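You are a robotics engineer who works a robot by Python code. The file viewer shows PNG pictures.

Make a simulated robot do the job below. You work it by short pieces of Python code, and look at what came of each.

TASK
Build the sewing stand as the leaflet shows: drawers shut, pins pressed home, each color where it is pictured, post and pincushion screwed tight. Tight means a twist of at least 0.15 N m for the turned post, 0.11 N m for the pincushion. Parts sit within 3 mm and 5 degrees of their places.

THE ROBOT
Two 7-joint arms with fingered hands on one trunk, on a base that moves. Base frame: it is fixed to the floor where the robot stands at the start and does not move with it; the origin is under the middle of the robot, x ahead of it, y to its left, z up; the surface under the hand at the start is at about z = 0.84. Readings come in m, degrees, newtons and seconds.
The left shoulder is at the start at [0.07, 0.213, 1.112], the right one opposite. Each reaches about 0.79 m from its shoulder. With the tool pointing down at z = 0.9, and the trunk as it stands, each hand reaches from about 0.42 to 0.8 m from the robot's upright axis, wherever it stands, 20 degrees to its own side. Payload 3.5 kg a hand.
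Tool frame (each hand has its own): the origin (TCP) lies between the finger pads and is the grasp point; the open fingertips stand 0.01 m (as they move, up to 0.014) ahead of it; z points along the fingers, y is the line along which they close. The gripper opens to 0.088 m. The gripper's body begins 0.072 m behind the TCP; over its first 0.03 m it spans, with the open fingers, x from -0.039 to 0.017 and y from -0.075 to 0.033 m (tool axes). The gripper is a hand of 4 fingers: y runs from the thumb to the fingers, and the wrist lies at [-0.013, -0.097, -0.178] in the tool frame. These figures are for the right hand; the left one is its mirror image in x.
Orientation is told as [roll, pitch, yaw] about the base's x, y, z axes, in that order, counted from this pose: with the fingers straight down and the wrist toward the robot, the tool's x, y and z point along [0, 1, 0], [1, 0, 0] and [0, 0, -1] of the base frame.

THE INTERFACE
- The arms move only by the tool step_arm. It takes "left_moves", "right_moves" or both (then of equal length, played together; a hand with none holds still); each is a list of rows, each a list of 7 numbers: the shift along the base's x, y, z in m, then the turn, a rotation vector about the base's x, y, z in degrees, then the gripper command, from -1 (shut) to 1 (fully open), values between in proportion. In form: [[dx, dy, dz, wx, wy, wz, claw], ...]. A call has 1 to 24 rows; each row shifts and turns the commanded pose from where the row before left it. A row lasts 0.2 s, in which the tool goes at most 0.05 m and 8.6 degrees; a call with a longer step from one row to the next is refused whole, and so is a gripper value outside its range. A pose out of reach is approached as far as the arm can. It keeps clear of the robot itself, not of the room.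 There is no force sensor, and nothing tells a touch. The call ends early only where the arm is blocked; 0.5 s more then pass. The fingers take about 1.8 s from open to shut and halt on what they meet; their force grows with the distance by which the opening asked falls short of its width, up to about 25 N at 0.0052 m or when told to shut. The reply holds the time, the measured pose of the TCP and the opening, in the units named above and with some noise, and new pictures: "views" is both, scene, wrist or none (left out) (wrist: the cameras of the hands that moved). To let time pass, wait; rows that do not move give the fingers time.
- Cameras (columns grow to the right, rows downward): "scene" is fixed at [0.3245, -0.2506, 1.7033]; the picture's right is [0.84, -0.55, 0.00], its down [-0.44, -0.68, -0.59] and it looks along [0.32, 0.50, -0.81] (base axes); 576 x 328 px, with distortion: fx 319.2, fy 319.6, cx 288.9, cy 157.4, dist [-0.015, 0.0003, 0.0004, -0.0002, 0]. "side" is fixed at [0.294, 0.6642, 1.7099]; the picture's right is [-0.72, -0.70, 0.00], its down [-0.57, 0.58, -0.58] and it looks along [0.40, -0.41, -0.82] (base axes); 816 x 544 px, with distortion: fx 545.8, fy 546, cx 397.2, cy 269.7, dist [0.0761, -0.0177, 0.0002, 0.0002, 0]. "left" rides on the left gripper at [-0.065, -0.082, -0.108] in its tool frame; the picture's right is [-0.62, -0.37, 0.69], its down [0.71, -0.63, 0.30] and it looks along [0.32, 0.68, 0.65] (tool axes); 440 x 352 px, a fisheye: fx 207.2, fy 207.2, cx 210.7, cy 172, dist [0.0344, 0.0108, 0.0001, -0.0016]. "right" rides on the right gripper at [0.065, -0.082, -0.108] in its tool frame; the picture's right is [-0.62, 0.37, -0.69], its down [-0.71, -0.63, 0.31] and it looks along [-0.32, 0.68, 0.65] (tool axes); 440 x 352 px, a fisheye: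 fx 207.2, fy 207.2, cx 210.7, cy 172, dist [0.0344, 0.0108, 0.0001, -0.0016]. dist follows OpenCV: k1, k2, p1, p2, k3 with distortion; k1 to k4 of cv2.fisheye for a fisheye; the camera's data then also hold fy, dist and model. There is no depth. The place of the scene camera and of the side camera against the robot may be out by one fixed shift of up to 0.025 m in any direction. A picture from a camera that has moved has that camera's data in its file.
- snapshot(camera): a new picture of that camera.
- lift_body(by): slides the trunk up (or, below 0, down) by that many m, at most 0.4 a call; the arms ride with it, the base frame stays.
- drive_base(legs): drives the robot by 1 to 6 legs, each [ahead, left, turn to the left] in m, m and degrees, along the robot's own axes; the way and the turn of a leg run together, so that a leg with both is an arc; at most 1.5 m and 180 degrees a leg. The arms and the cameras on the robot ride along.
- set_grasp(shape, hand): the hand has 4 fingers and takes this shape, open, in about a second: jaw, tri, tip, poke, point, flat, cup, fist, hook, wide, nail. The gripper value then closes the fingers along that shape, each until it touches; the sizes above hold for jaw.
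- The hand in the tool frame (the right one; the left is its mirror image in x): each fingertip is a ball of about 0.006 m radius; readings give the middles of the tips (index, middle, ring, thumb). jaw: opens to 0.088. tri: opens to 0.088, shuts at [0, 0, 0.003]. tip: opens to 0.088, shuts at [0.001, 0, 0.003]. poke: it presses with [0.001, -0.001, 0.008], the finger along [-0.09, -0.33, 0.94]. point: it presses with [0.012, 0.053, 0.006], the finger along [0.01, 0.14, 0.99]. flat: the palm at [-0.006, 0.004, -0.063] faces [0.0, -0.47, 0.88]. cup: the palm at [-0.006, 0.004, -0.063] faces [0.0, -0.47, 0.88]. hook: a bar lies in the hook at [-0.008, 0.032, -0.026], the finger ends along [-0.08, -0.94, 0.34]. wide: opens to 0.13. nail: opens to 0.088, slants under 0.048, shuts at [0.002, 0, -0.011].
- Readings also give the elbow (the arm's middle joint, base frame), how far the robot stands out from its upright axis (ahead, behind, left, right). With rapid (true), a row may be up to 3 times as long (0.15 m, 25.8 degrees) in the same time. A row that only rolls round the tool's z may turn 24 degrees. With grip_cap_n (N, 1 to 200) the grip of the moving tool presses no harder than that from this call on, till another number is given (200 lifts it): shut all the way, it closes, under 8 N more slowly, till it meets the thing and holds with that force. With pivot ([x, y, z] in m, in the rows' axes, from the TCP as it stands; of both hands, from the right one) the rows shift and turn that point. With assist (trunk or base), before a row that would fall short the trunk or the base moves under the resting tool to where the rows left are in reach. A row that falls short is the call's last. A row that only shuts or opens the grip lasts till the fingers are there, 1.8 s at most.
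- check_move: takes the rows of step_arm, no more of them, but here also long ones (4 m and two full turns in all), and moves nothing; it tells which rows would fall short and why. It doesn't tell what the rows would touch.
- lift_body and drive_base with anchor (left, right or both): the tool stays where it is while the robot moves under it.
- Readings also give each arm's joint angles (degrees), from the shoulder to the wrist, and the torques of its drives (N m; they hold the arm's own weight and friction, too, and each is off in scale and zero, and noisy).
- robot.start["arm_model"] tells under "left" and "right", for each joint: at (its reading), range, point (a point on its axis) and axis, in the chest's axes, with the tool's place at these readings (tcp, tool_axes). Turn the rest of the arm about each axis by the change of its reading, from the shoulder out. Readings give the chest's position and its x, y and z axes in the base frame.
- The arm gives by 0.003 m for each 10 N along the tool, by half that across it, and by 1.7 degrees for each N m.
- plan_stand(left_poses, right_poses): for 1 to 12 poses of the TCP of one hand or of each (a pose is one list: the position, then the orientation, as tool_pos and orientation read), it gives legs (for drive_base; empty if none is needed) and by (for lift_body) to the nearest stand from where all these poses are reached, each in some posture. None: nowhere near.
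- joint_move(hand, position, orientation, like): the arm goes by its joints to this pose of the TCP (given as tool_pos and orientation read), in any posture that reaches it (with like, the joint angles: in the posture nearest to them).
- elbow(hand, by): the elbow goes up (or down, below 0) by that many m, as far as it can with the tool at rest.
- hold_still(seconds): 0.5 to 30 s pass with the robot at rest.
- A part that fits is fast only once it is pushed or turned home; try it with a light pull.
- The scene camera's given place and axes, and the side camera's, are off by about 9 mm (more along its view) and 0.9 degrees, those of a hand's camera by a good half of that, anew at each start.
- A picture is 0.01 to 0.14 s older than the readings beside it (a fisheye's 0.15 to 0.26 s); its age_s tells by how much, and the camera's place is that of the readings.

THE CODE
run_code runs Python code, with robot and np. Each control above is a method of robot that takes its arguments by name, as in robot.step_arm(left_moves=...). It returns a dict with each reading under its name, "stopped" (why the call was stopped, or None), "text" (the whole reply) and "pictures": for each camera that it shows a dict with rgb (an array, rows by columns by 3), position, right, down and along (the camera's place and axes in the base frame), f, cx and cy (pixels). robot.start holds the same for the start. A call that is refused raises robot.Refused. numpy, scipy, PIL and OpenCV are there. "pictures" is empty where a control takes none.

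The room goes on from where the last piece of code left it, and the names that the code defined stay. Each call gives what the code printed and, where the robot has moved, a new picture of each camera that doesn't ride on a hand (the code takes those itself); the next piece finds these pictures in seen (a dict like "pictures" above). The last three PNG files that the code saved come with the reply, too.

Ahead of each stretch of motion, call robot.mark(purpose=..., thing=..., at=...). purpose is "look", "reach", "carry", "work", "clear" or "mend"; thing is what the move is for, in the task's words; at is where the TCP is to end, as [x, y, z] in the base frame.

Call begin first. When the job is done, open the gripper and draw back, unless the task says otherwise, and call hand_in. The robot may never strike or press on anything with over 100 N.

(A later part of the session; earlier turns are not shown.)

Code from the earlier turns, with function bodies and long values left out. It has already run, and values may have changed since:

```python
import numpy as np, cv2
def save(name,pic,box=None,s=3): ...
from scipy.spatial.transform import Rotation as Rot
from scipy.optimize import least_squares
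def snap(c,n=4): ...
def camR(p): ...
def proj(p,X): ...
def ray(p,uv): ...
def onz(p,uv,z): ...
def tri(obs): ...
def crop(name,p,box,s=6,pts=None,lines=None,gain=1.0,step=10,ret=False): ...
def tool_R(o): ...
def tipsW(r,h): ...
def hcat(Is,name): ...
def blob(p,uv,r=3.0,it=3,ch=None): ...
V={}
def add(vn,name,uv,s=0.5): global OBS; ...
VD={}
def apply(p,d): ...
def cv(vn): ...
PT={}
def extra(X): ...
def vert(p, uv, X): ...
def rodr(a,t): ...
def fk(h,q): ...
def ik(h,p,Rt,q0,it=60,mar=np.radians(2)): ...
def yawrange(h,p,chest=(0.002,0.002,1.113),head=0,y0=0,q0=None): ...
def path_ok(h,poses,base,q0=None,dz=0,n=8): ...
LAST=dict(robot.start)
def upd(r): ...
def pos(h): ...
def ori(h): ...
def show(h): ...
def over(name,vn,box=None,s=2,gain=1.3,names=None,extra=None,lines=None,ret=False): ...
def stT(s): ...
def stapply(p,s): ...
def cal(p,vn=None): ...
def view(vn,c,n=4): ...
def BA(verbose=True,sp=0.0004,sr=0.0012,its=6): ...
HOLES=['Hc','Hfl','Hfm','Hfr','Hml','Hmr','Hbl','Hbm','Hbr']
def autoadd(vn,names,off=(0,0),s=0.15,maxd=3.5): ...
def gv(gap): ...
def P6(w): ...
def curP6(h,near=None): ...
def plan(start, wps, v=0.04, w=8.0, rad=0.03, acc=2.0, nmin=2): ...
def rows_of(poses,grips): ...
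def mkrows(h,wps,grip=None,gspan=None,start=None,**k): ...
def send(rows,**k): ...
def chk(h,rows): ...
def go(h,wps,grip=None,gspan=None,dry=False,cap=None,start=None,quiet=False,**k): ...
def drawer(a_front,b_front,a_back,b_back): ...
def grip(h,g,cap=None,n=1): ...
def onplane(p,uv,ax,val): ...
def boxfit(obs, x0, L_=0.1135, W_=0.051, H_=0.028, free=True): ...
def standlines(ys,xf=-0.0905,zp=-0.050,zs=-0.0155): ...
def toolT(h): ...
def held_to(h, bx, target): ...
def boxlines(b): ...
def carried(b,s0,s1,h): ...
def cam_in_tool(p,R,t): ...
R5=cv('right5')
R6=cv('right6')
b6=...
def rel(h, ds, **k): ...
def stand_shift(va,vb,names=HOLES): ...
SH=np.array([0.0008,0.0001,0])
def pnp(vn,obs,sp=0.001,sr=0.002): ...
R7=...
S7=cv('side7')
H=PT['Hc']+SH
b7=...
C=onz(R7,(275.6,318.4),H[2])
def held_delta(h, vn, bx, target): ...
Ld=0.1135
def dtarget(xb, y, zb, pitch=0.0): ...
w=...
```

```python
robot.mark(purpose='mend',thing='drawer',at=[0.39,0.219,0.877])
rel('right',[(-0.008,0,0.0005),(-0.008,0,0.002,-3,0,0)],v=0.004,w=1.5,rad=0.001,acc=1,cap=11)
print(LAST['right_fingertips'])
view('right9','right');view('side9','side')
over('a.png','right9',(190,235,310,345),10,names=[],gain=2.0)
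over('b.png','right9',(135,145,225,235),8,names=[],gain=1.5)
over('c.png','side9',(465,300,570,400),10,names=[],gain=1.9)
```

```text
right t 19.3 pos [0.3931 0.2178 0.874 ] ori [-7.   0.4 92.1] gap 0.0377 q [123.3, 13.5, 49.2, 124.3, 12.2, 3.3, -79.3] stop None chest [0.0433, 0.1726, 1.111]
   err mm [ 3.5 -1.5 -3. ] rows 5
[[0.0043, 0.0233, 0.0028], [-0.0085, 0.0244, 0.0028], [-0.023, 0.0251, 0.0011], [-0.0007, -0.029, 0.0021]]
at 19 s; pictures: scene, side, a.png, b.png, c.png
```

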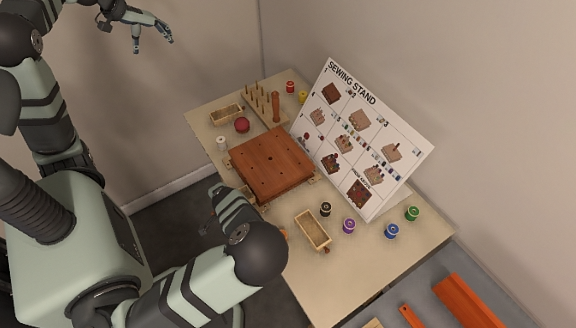

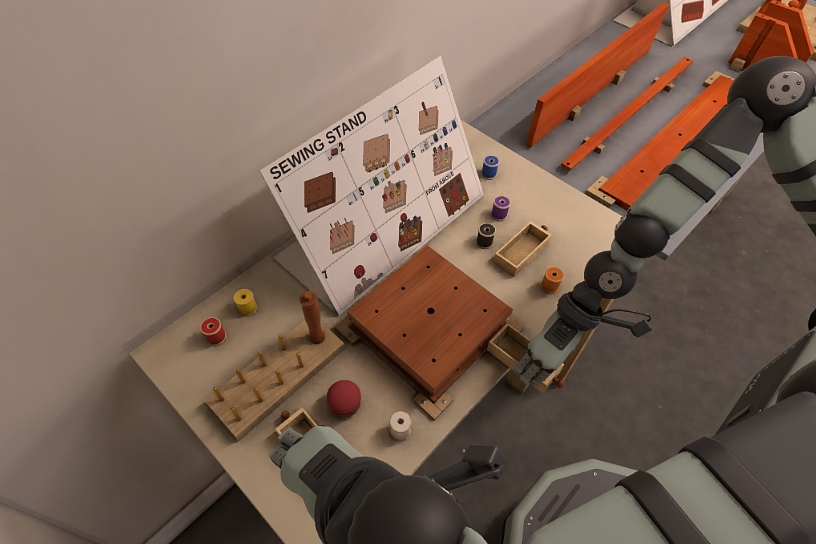

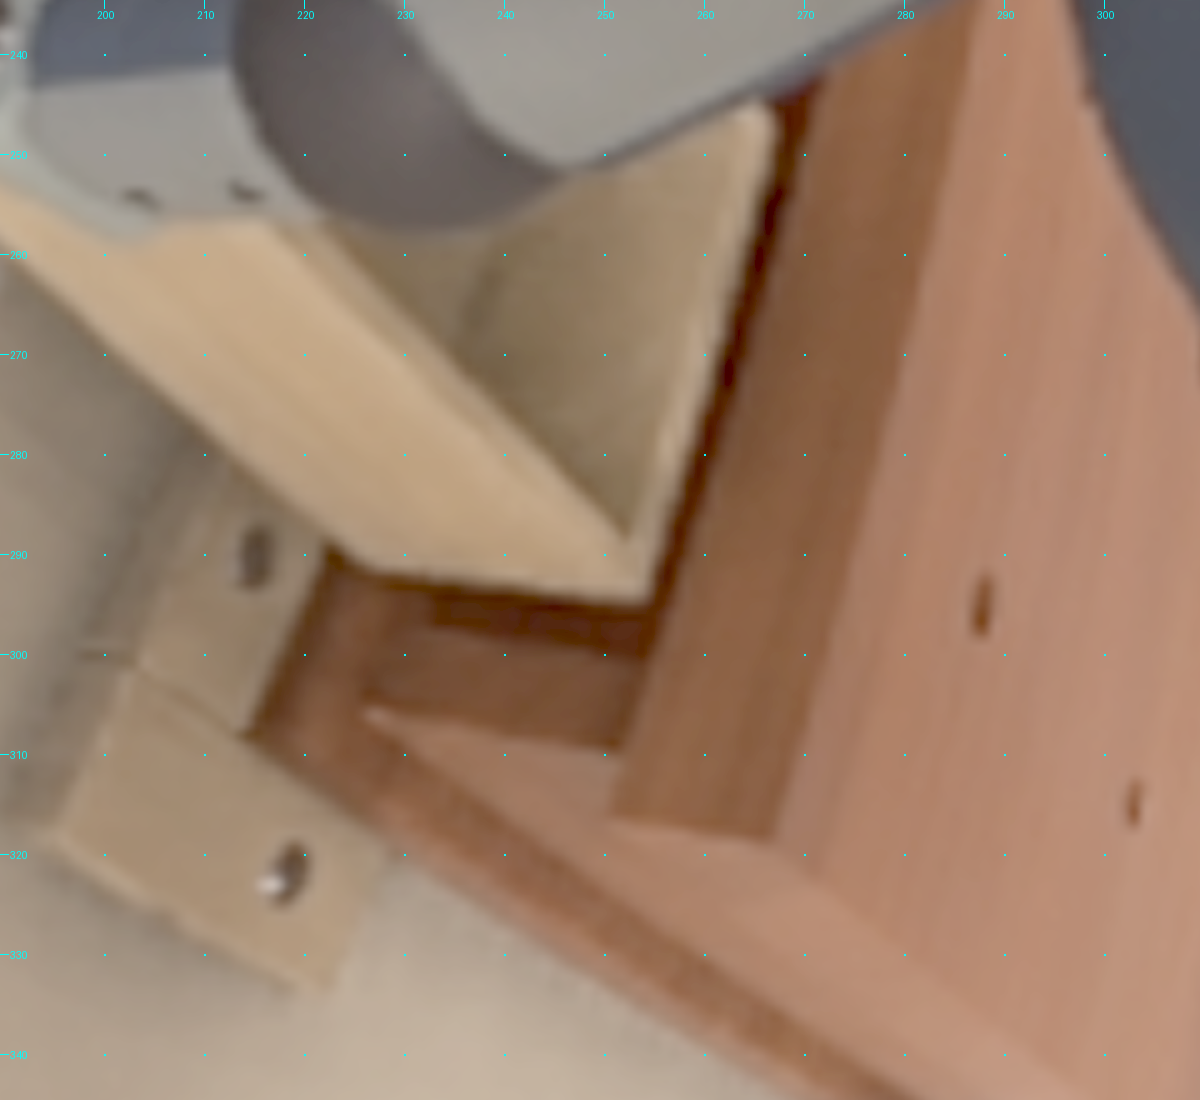

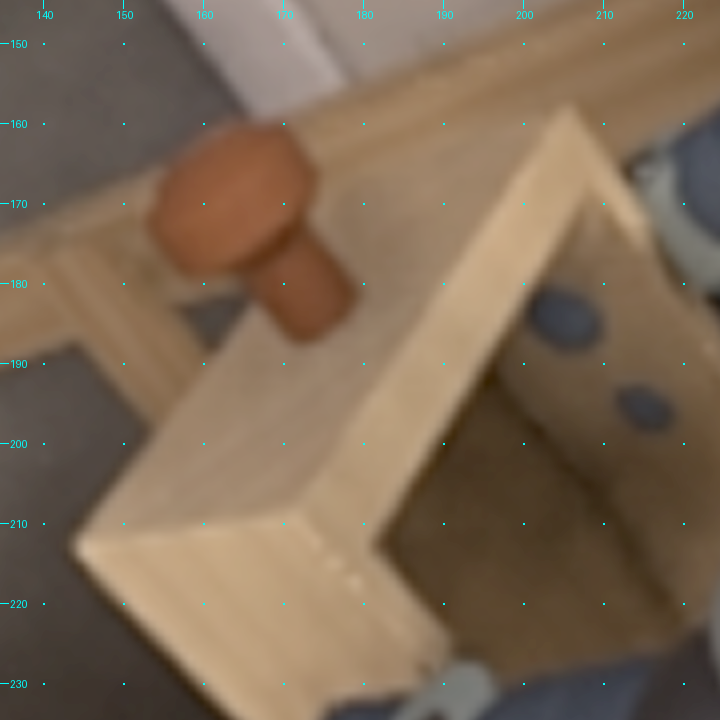

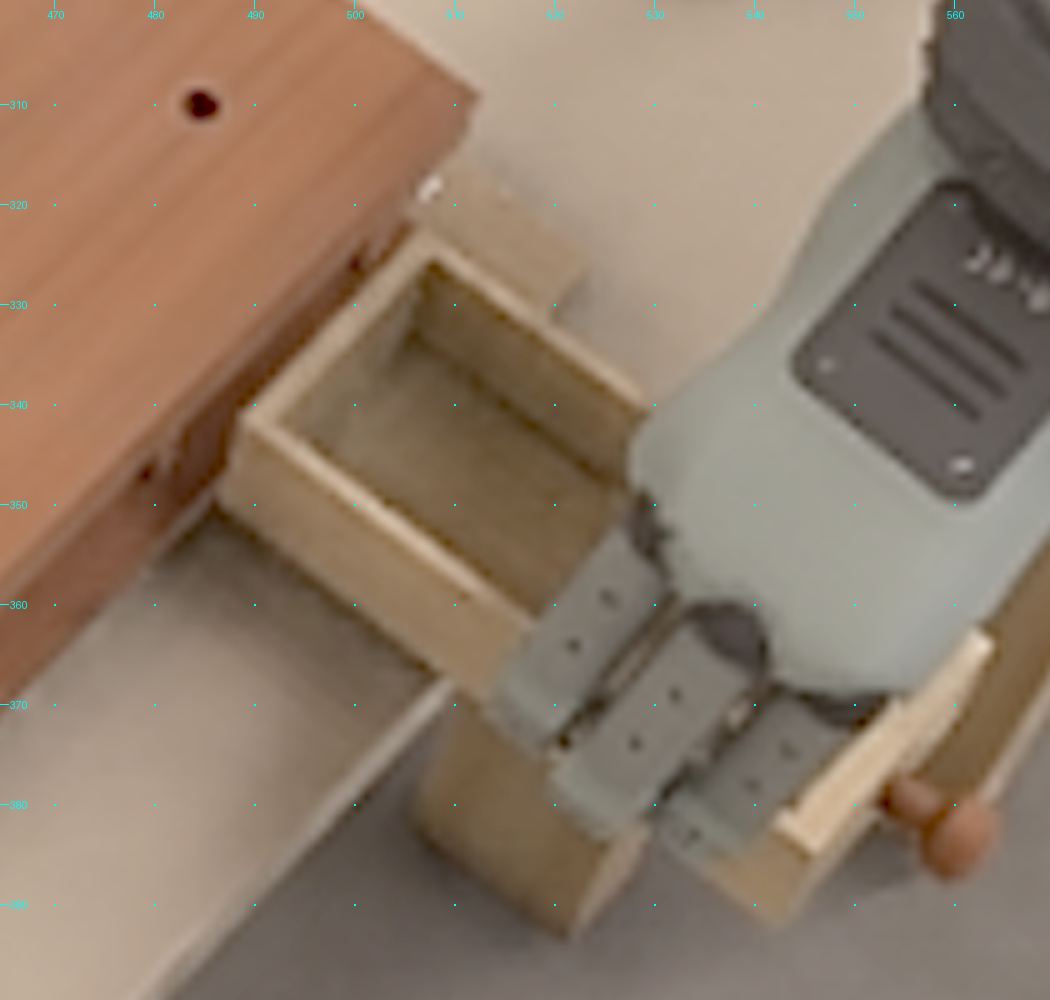

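```python
R9=pnp('right9',[(PT['Hfr']+SH,blob(V['right9'],(287.8,295),3.5,ch=0),.15),(PT['Hmr']+SH,blob(V['right9'],(302.9,315),3,ch=0),.2),(PT['Cfr']+SH,(266.7,318.4),.5),(PT['sc1'],(218.3,322.2),.5),(PT['sc2'],(214.6,290.2),.5)])
S9=cv('side9')
b9=boxfit([(R9,(1,-1,0),(254.4,295),.4),(R9,(1,1,0),(267.6,246.6),.5),(R9,(1,-1,1),(226,291.3),.6),(R9,(0,-1,1),(143.3,212.6),.4),(R9,(0,-1,0),(171,208),.5),(R9,(0,1,0),(205.7,157.5),.5),
 (S9,(1,1,0),(488.3,340.9),.5),(S9,(1,-1,0),(507.2,322.2),.5),(S9,(0,1,1),(542.2,392.4),.6),(S9,(0,1,0),(545.7,385),.5),(S9,(0,-1,0),(563.8,364),.5),(S9,(1,1,1),(486,349.2),.6)],b7[:6],W_=.0507,H_=.030)
```

```text
pnp right9 [-1.02  1.91 -0.9 ] [-0.12 -0.07  0.14] res [ 0.5 -0.6 -1.2  1.1  0.6 -0.  -0.6 -0.6 -0.1  1.4]
box [ 0.3689  0.2159  0.8848 -0.8779  0.0142  1.2318  0.1134  0.0507  0.0298] 
 sd [0.0002 0.0003 0.0004 0.4385 0.2381 0.1692 0.0003 0.0003 0.0005] 
 res [-0.1 -0.6 -0.1  1.5  0.8  0.3 -0.6 -0.1 -0.   0.3  0.3 -1.1  0.7  0.9 -1.  -0.3 -0.8 -0.2 -0.1  0.1 -0.8 -0.6  0.6  0.2 -0.3  0.1 -0.1]
  back (1, 1, 0) [0.4817 0.2437 0.8844] [-0.1039 -0.0321 -0.0164]
  back (1, -1, 0) [0.4827 0.193  0.8852] [-0.1028 -0.0828 -0.0156]
  back (1, 1, 1) [0.4817 0.2432 0.8546] [-0.1039 -0.0325 -0.0462]
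  back (1, -1, 1) [0.4827 0.1925 0.8554] [-0.1028 -0.0833 -0.0455]
at 19 s; pictures: none, as the robot has not moved
```

```python
w=[held_delta('right','',b9,dtarget(*a)) for a in [(-0.1035,-0.058,-0.0452,0.2),(-0.0995,-0.058,-0.0452,0.2),(-0.098,-0.058,-0.0467,0.2),(-0.089,-0.058,-0.0467,0.2)]]
print(np.array(w))
robot.mark(purpose='work',thing='drawer',at=[0.45,0.2185,0.875])
rel('right',w,v=0.0025,w=1.5,rad=0.001,acc=1)
view('right10','right');view('side10','side')
hcat([over('','right10',(130,145,330,350),4,names=[],gain=1.7,ret=True),over('','side10',(455,300,565,410),7,names=[],gain=1.7,ret=True)],'a.png')
```

```text
[[ 0.0006  0.0016  0.0011  0.1725 -0.8806 -1.2336]
 [ 0.0046  0.0016  0.0011  0.1725 -0.8806 -1.2336]
 [ 0.0061  0.0016 -0.0004  0.1725 -0.8806 -1.2336]
 [ 0.0151  0.0016 -0.0004  0.1725 -0.8806 -1.2336]]
right t 21.4 pos [0.4056 0.221  0.8745] ori [-6.8 -0.7 91. ] gap 0.0372 q [122.2, 14.0, 48.7, 121.8, 11.2, 2.2, -79.7] stop None chest [0.041, 0.1714, 1.1124]
   err mm [-2.6  1.6  0.9] rows 8
at 21 s; pictures: scene, side, a.png
```

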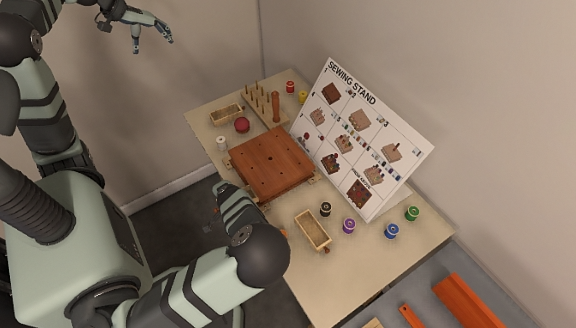

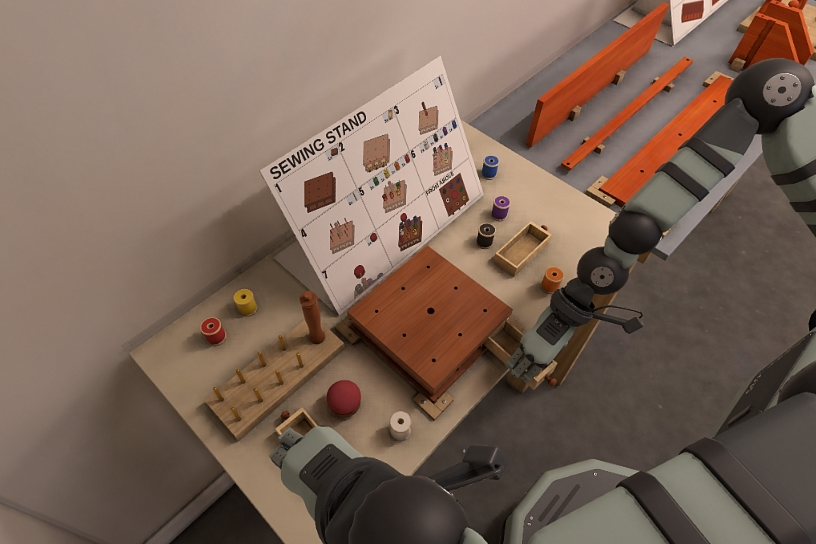

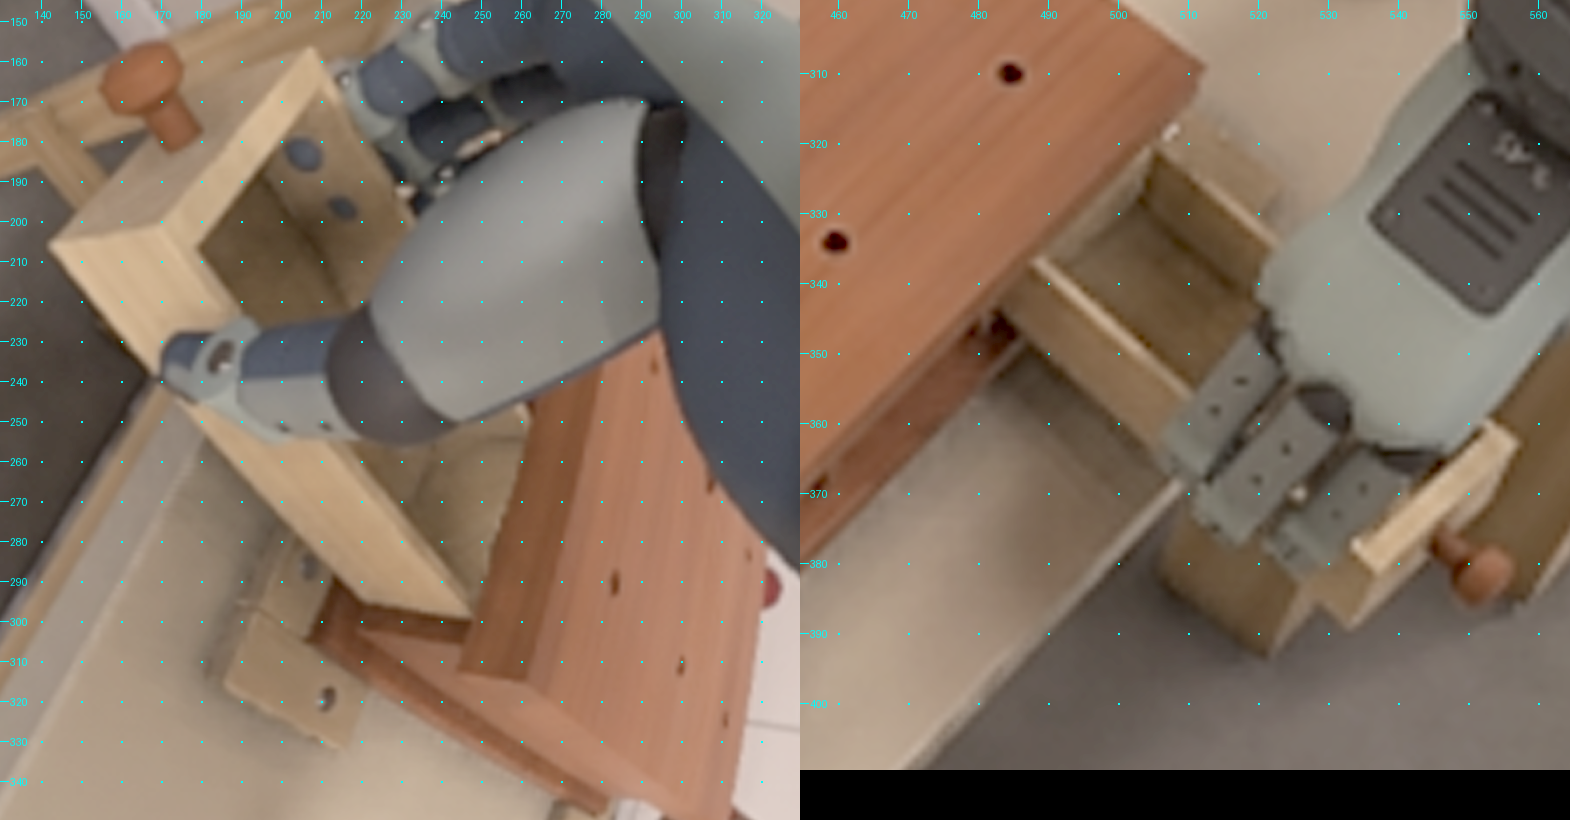

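```python
print(LAST['right_fingertips'])
over('a.png','right10',(180,235,310,345),9,names=[],gain=2.0)
over('b.png','right10',(135,145,225,235),8,names=[],gain=1.5)
over('c.png','side10',(465,300,570,400),10,names=[],gain=1.9)
```

```text
[[0.0051, 0.0241, 0.0028], [-0.0094, 0.0235, 0.0038], [-0.0224, 0.0243, 0.0001], [0.0024, -0.0294, 0.0027]]
at 21 s; pictures: a.png, b.png, c.png
```

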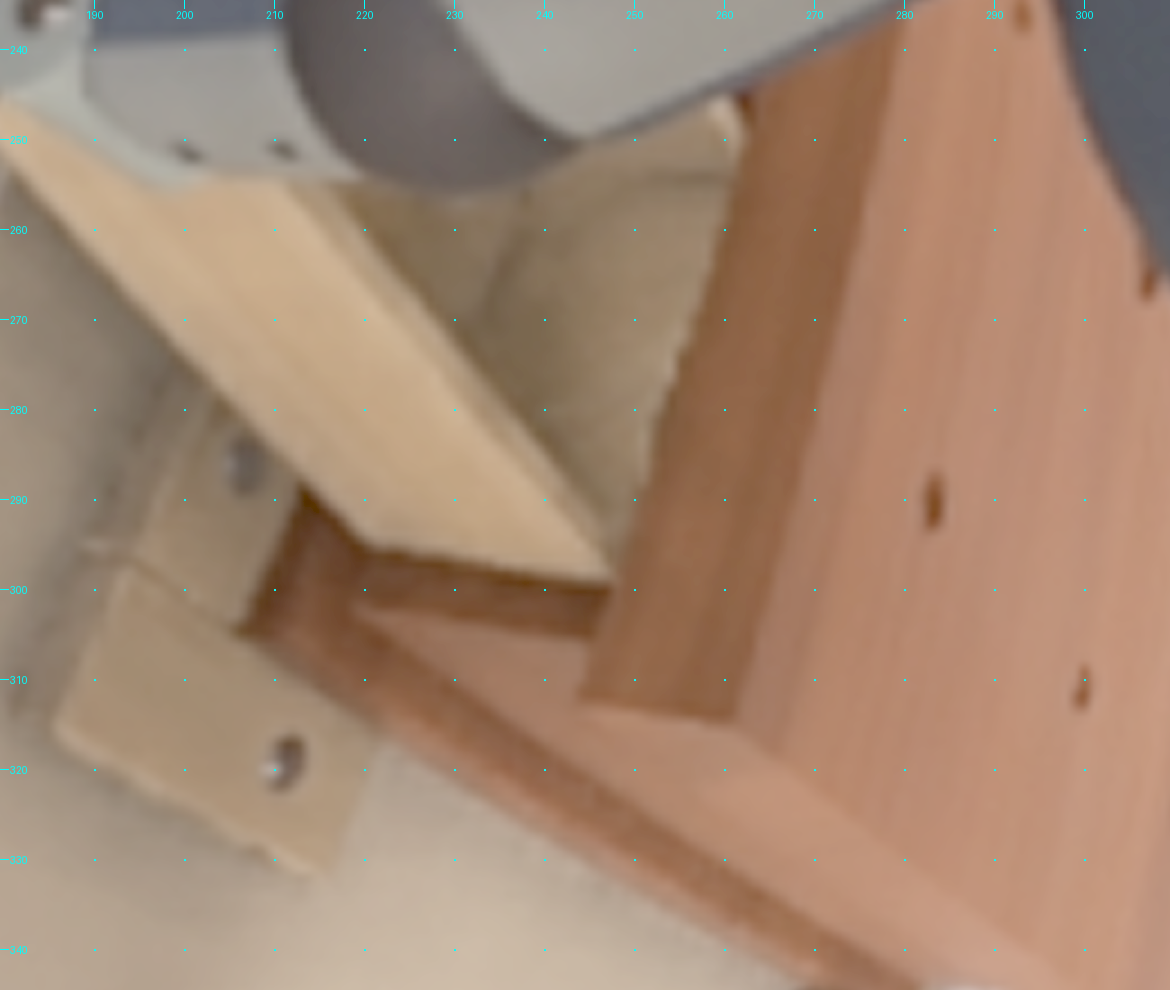

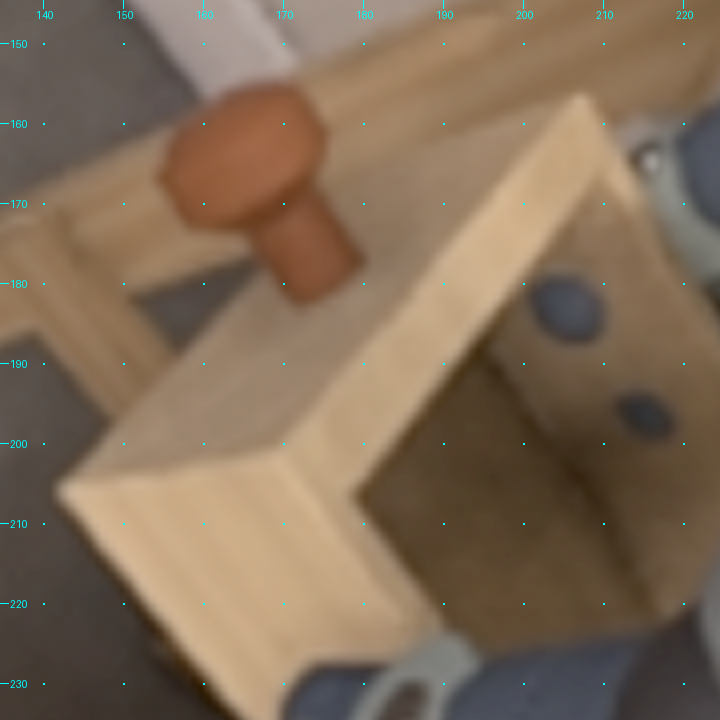

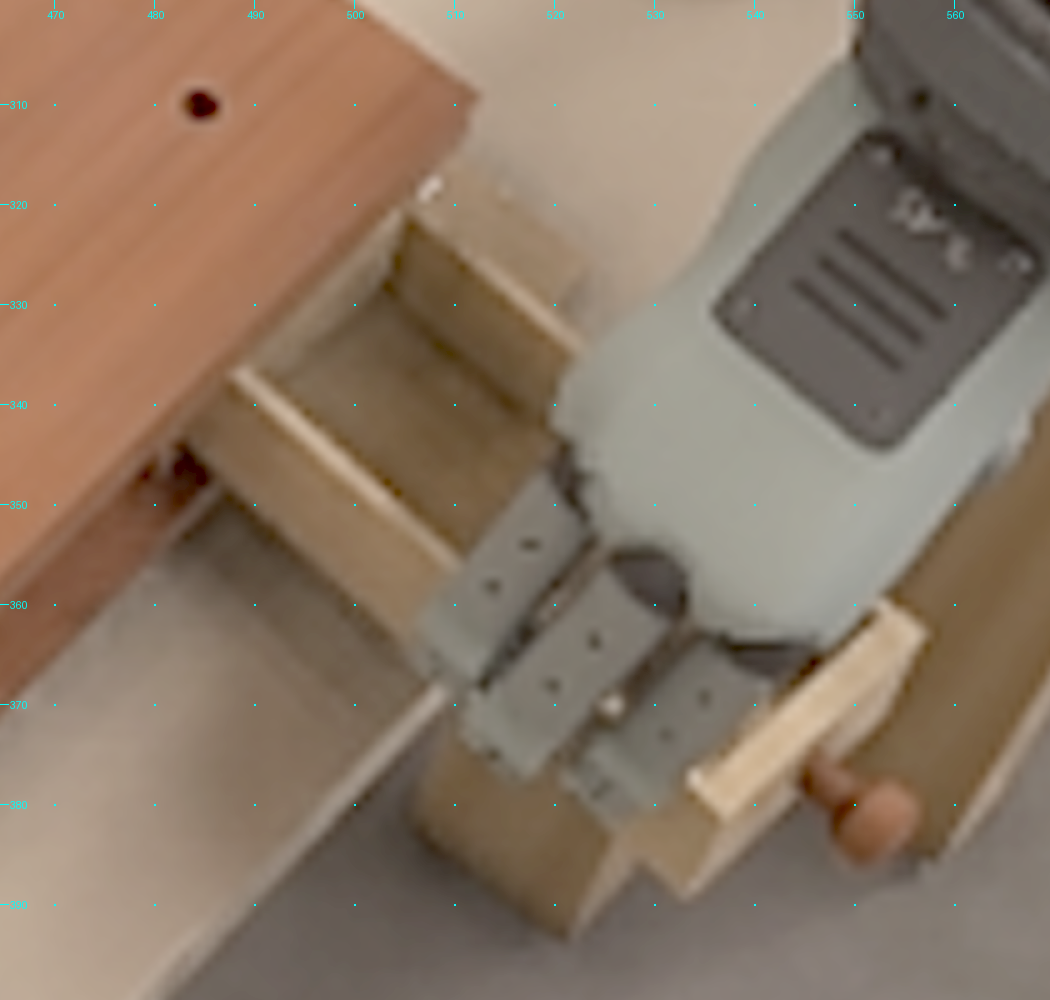

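```python
R10=pnp('right10',[(PT['Hfr']+SH,blob(V['right10'],(283.3,290.3),3.5,ch=0),.15),(PT['Hmr']+SH,blob(V['right10'],(299.8,311),3,ch=0),.2),(PT['Hfm']+SH,(293,236.2),.3),(PT['Cfr']+SH,(261,314.6),.5),(PT['sc1'],(211.2,319.2),.5),(PT['sc2'],(206.3,286.2),.5)])
S10=cv('side10')
b10=boxfit([(R10,(1,-1,0),(248.2,299.2),.7),(R10,(1,-1,1),(220,295),.5),(R10,(0,-1,1),(141.2,205.6),.4),(R10,(0,-1,0),(170,200.5),.5),(R10,(0,1,0),(207,155.7),.5),
 (S10,(0,1,1),(533,389.4),.6),(S10,(0,1,0),(536.7,381.8),.5),(S10,(0,-1,0),(557.3,362.6),.5)],b9[:6],W_=.0507,H_=.030)
print('H',H)
for xf in(-0.092,-0.094): print(xf,[ (onplane(R10,uv,0,H[0]+xf)-H).round(4).tolist() for uv in[(218,302),(245.3,305.3)]])
```

```text
pnp right10 [-1.32  0.63 -0.78] [ 0.01 -0.05 -0.01] res [-0.3  0.1 -0.2 -0.4  0.7 -0.9 -0.2  0.3 -0.3  0.3  0.2  1.7]
box [ 0.3797  0.222   0.8861 -0.5577  1.341  -4.3243  0.1135  0.0508  0.03  ] 
 sd [0.0002 0.0003 0.0004 0.5788 0.3469 0.2282 0.0004 0.0003 0.0006] 
 res [ 0.2 -0.2 -0.2  0.1  0.2  0.2 -0.3 -0.3  0.1  0.   0.5  0.  -0.  -0.3 -0.5 -0.2  0.1  0.1 -0. ]
  back (1, 1, 0) [0.4948 0.2387 0.8832] [-0.0908 -0.0371 -0.0176]
  back (1, -1, 0) [0.491  0.1881 0.8837] [-0.0946 -0.0877 -0.0172]
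  back (1, 1, 1) [0.4941 0.2385 0.8532] [-0.0915 -0.0373 -0.0476]
  back (1, -1, 1) [0.4902 0.1879 0.8537] [-0.0953 -0.0879 -0.0471]
H [0.5864 0.2759 0.9008]
-0.092 [[-0.092, -0.0939, -0.0494], [-0.092, -0.0927, -0.0201]]
-0.094 [[-0.094, -0.0945, -0.0478], [-0.094, -0.0933, -0.0189]]
at 21 s; pictures: none, as the robot has not moved
```

```python
robot.mark(purpose='mend',thing='drawer',at=[0.403,0.219,0.874])
rel('right',[(-0.0045,0,0),(-0.005,-0.001,-0.0005,0,0,1.5)],v=0.003,w=1.0,rad=0.001,acc=1)
print(LAST['right_fingertips'])
view('right11','right');view('side11','side')
over('a.png','right11',(180,235,310,345),9,names=[],gain=2.0)
over('b.png','right11',(135,145,225,235),8,names=[],gain=1.5)
over('c.png','side11',(465,300,570,400),10,names=[],gain=1.9)
```

```text
right t 22.7 pos [0.4031 0.2196 0.874 ] ori [-6.9 -0.7 91.9] gap 0.0382 q [122.5, 14.2, 48.5, 122.3, 11.0, 1.8, -80.6] stop None chest [0.0425, 0.1715, 1.1123]
   err mm [ 2.5 -0.4 -0. ] rows 4
[[0.0049, 0.023, 0.003], [-0.0084, 0.0231, 0.0032], [-0.0224, 0.0243, 0.0001], [-0.0006, -0.0289, 0.0023]]
at 23 s; pictures: scene, side, a.png, b.png, c.png
```

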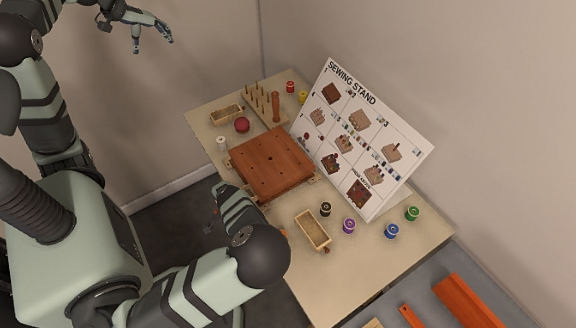

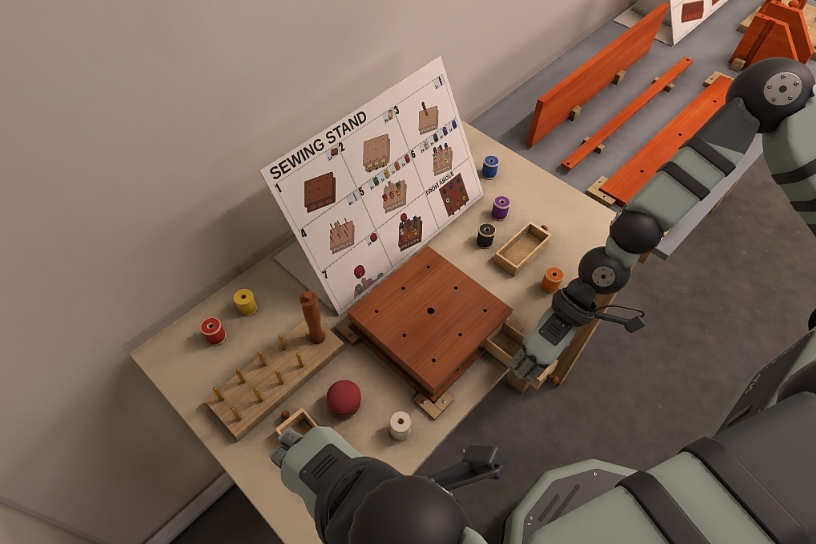

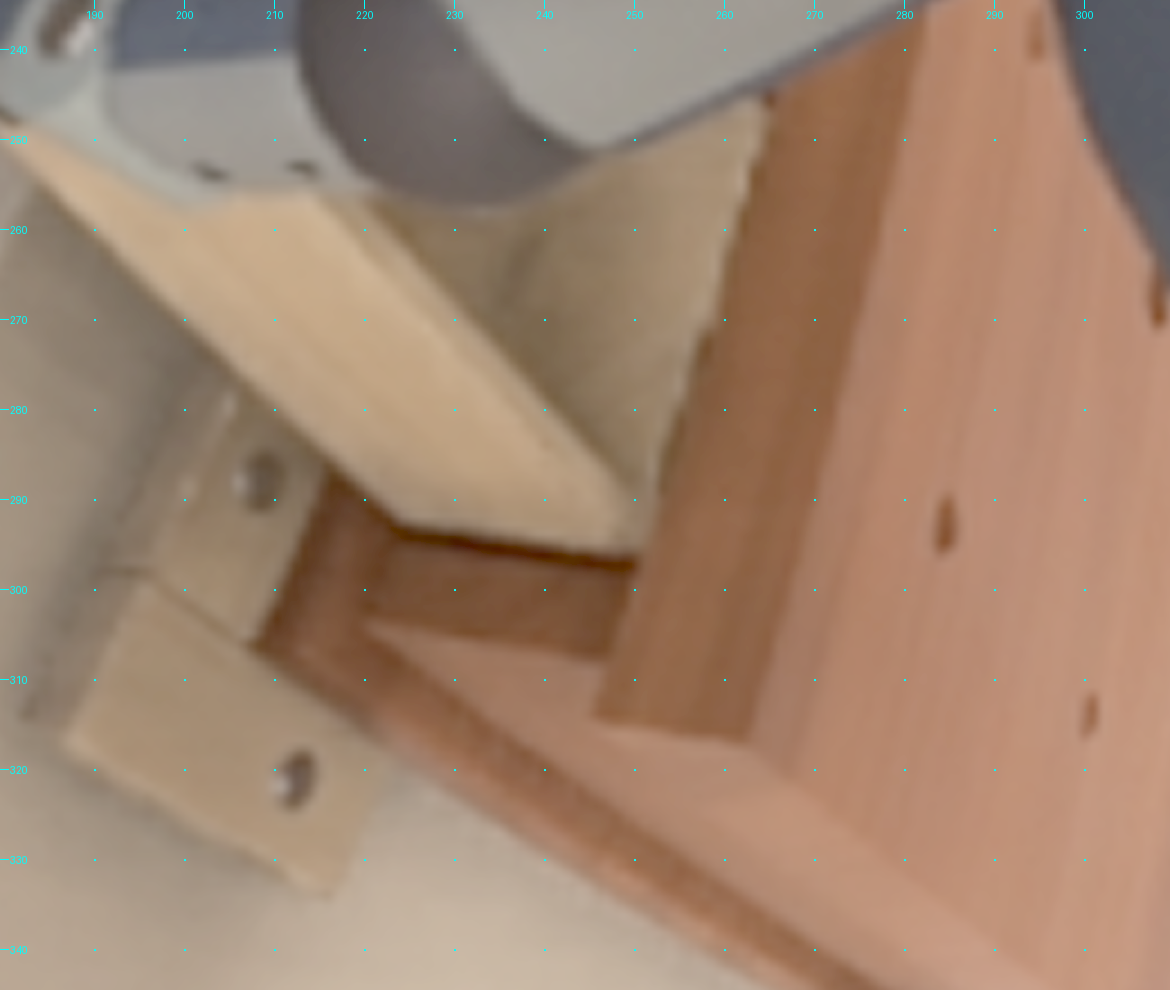

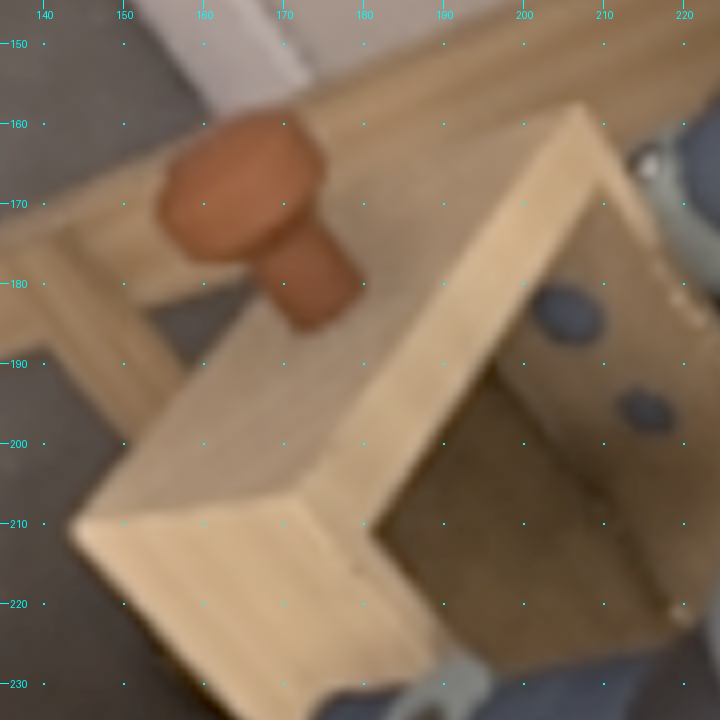

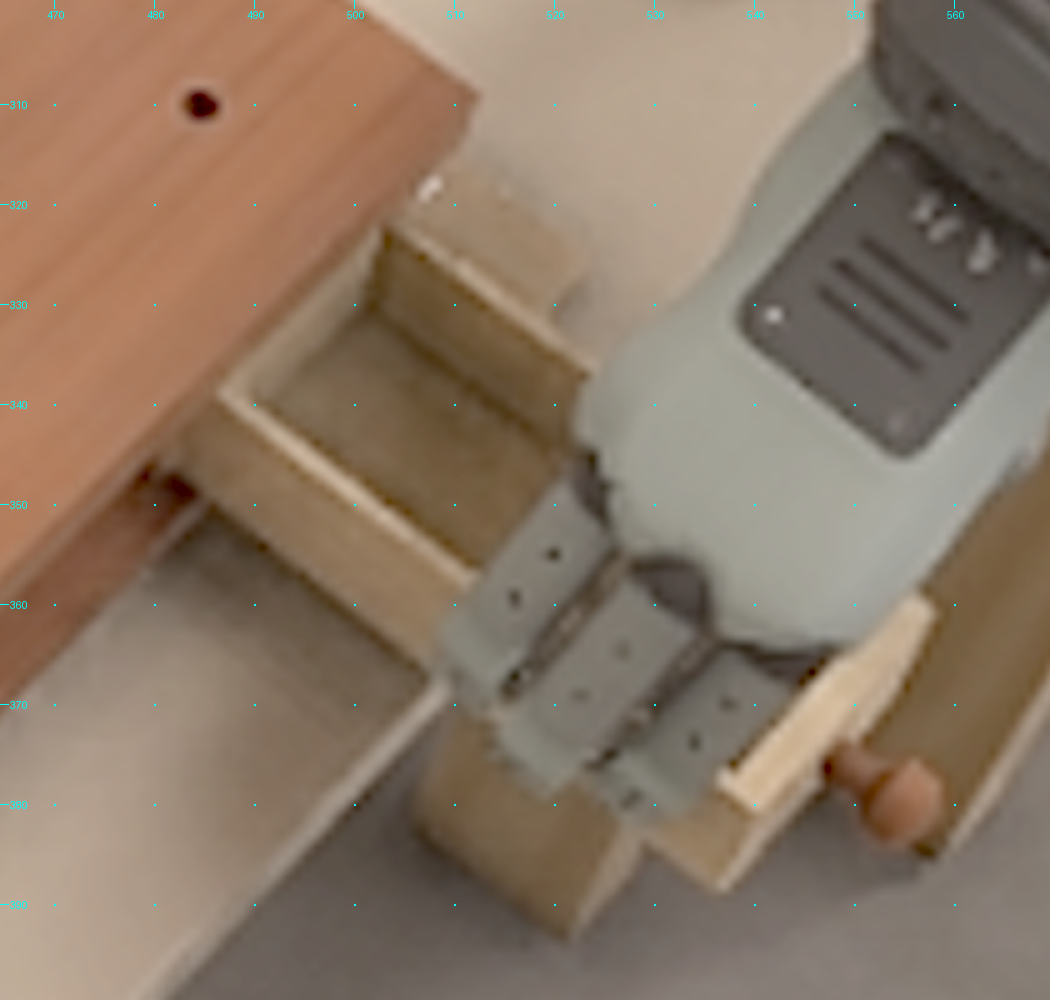

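```python
R11=pnp('right11',[(PT['Hfr']+SH,blob(V['right11'],(284.5,293),3.5,ch=0),.15),(PT['Hmr']+SH,blob(V['right11'],(300.6,314),3,ch=0),.2),(PT['Hfm']+SH,(294.6,238.8),.3),(PT['Cfr']+SH,(262.5,317.3),.5),(PT['sc1'],(212.2,321),.5),(PT['sc2'],(208.3,287.8),.5)])
S11=cv('side11')
b11=boxfit([(R11,(1,-1,0),(251.3,296.5),.7),(R11,(1,-1,1),(223.5,292.6),.5),(R11,(0,-1,1),(143,210.4),.4),(R11,(0,-1,0),(171.3,206.2),.5),(R11,(0,1,0),(206.7,157.2),.5),
 (S11,(0,1,1),(536.7,388.8),.6),(S11,(0,1,0),(540,381),.5),(S11,(0,-1,0),(558.2,360.5),.5)],b9[:6],W_=.0507,H_=.030)
for xf in(-0.094,-0.0955): print(xf,[ (onplane(R11,uv,0,H[0]+xf)-H).round(4).tolist() for uv in[(219.5,303.5),(247,307.7),(249,297.8),(224,294.4)]])
```

```text
pnp right11 [-0.21  0.08  0.13] [-0.03 -0.03 -0.  ] res [-0.2 -0.7 -0.2  0.5  0.5  0.2  0.1 -1.   0.2  0.5 -0.4  2.2]
box [ 0.3781  0.2181  0.8865 -0.1236  1.7575 -0.1148  0.1134  0.0504  0.0291] 
 sd [0.0002 0.0003 0.0004 0.5637 0.3415 0.2223 0.0004 0.0003 0.0006] 
 res [-0.3  0.   0.2  0.3 -0.2  0.1  0.3  0.6  0.3 -0.5 -0.1  0.4  0.   0.6  0.1  0.8 -0.1 -0.7 -0.4]
  back (1, 1, 0) [0.4915 0.2431 0.883 ] [-0.094  -0.0326 -0.0179]
  back (1, -1, 0) [0.4914 0.1927 0.8831] [-0.0941 -0.0831 -0.0178]
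  back (1, 1, 1) [0.4906 0.2431 0.8538] [-0.0949 -0.0327 -0.047 ]
  back (1, -1, 1) [0.4905 0.1926 0.8539] [-0.095  -0.0831 -0.0469]
-0.094 [[-0.094, -0.094, -0.048], [-0.094, -0.0936, -0.0187], [-0.094, -0.0842, -0.02], [-0.094, -0.0841, -0.0471]]
-0.0955 [[-0.0955, -0.0945, -0.0468], [-0.0955, -0.0941, -0.0178], [-0.0955, -0.0848, -0.0191], [-0.0955, -0.0847, -0.046]]
at 23 s; pictures: none, as the robot has not moved
```

```python
robot.mark(purpose='work',thing='drawer',at=[0.45,0.2185,0.872])
rel('right',[(0.004,-0.0003,-0.001,-0.5,0,0),(0.010,-0.0003,-0.002,-1.2,0,0)],v=0.003,w=1.0,rad=0.001,acc=1)
view('right12','right');view('side12','side')
hcat([over('','right12',(130,145,330,350),4,names=[],gain=1.7,ret=True),over('','side12',(455,300,565,410),7,names=[],gain=1.7,ret=True)],'a.png')
```

```text
right t 24.1 pos [0.4137 0.2183 0.8722] ori [-8.1 -0.7 92. ] gap 0.0381 q [122.0, 14.2, 47.8, 121.1, 10.5, 2.1, -82.3] stop None chest [0.0425, 0.1715, 1.1123]
   err mm [ 0.6 -1.   0.2] rows 5
at 24 s; pictures: scene, side, a.png
```

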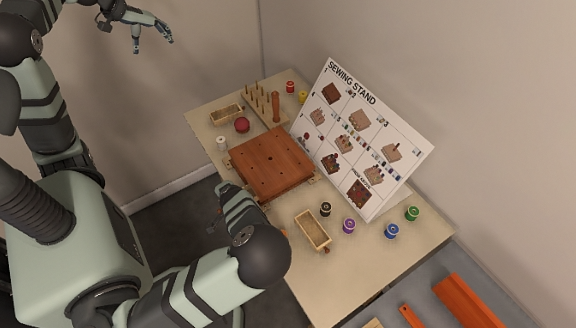

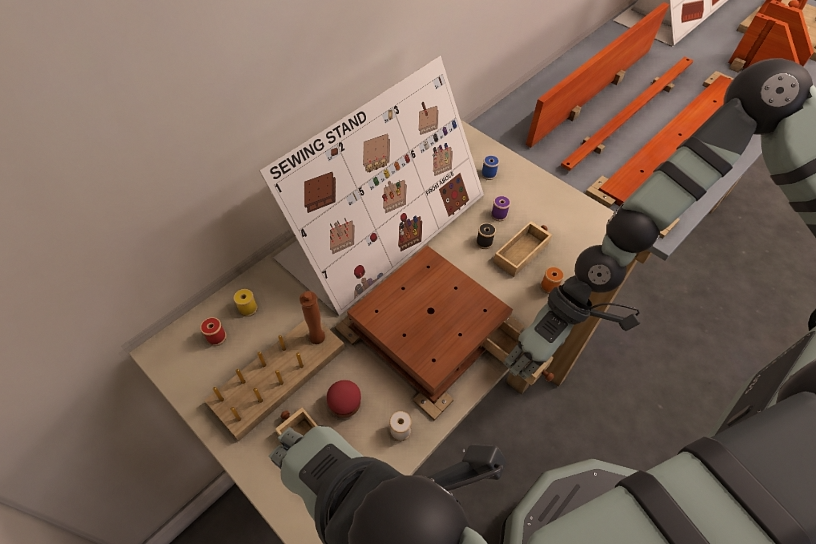

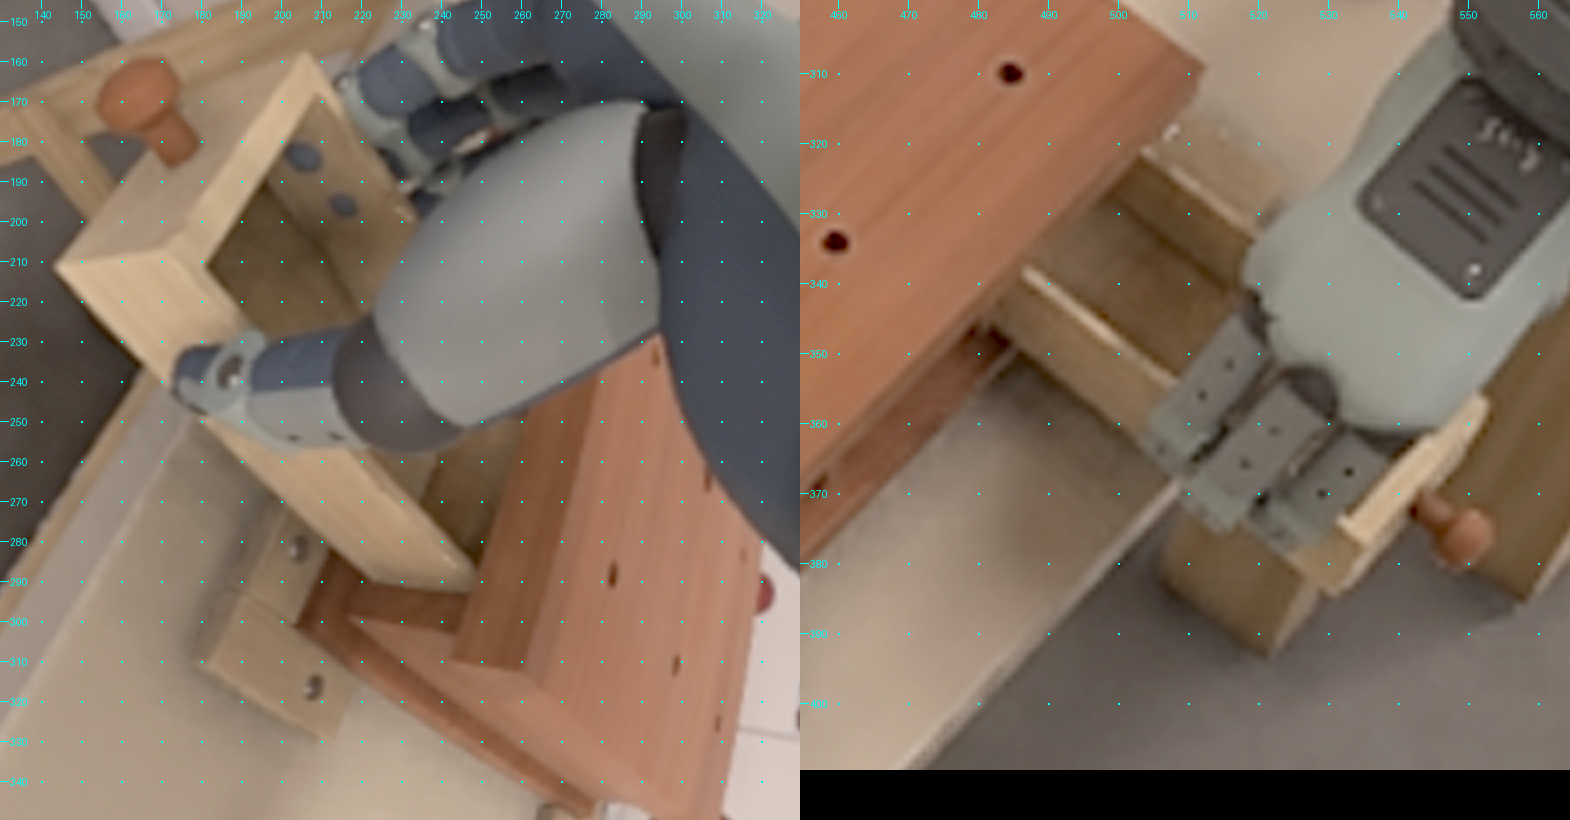

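```python
robot.mark(purpose='work',thing='drawer',at=[0.452,0.218,0.872])
rel('right',[(0.039,-0.0003,-0.0003)],v=0.012,acc=1.5)
view('side13','side');view('right13','right')
grip('right',gv(0.066))
robot.mark(purpose='reach',thing='drawer knob',at=[0.375,0.18,0.866])
ring=np.array(LAST['right_fingertips'][2]);Rr=tool_R(ori('right'));off=Rr@ring;print(off)
ky=H[1]-0.058;kz=H[2]-0.0323
p=pos('right');d=np.array([-0.080,ky-off[1]-p[1],kz-0.002-off[2]-p[2]]);print(d)
rel('right',[(-0.076,0,0),(-0.084,d[1]/2,d[2]/2),(-0.080,d[1],d[2])],v=0.03,rad=0.012)
view('side14','side');view('right14','right')
hcat([over('','right14',(130,110,330,350),4,names=[],gain=1.7,ret=True),over('','side14',(455,290,575,410),7,names=[],extra=tipsW(LAST,'right'),gain=1.7,ret=True)],'a.png')
```

```text
right t 25.4 pos [0.4521 0.2193 0.8717] ori [-8.1 -0.7 92.1] gap 0.038 q [120.1, 14.2, 47.5, 112.9, 10.4, -4.6, -85.1] stop None chest [0.0425, 0.1715, 1.112]
   err mm [-0.6  1.3 -0.2] rows 5
right t 26.8 pos [0.4521 0.2192 0.8717] ori [-8.1 -0.7 92. ] gap 0.0665 q [120.1, 14.2, 47.4, 112.9, 10.4, -4.5, -85.1] stop None chest [0.0426, 0.1715, 1.112]
   tips [[0.0042, 0.0389, 0.0026], [-0.0091, 0.0379, 0.0032], [-0.0228, 0.0389, -0.0002], [-0.0003, -0.04, 0.0029]]
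[0.0212 0.0396 0.0039]
[-0.08   -0.041  -0.0091]
right t 28.5 pos [0.3722 0.1789 0.8653] ori [-8.2 -0.8 92. ] gap 0.0662 q [122.7, 21.4, 44.9, 133.0, 10.6, 9.0, -86.3] stop None chest [0.0419, 0.1714, 1.1133]
   err mm [0.1 0.7 2.7] rows 6
at 28 s; pictures: scene, side, a.png
```

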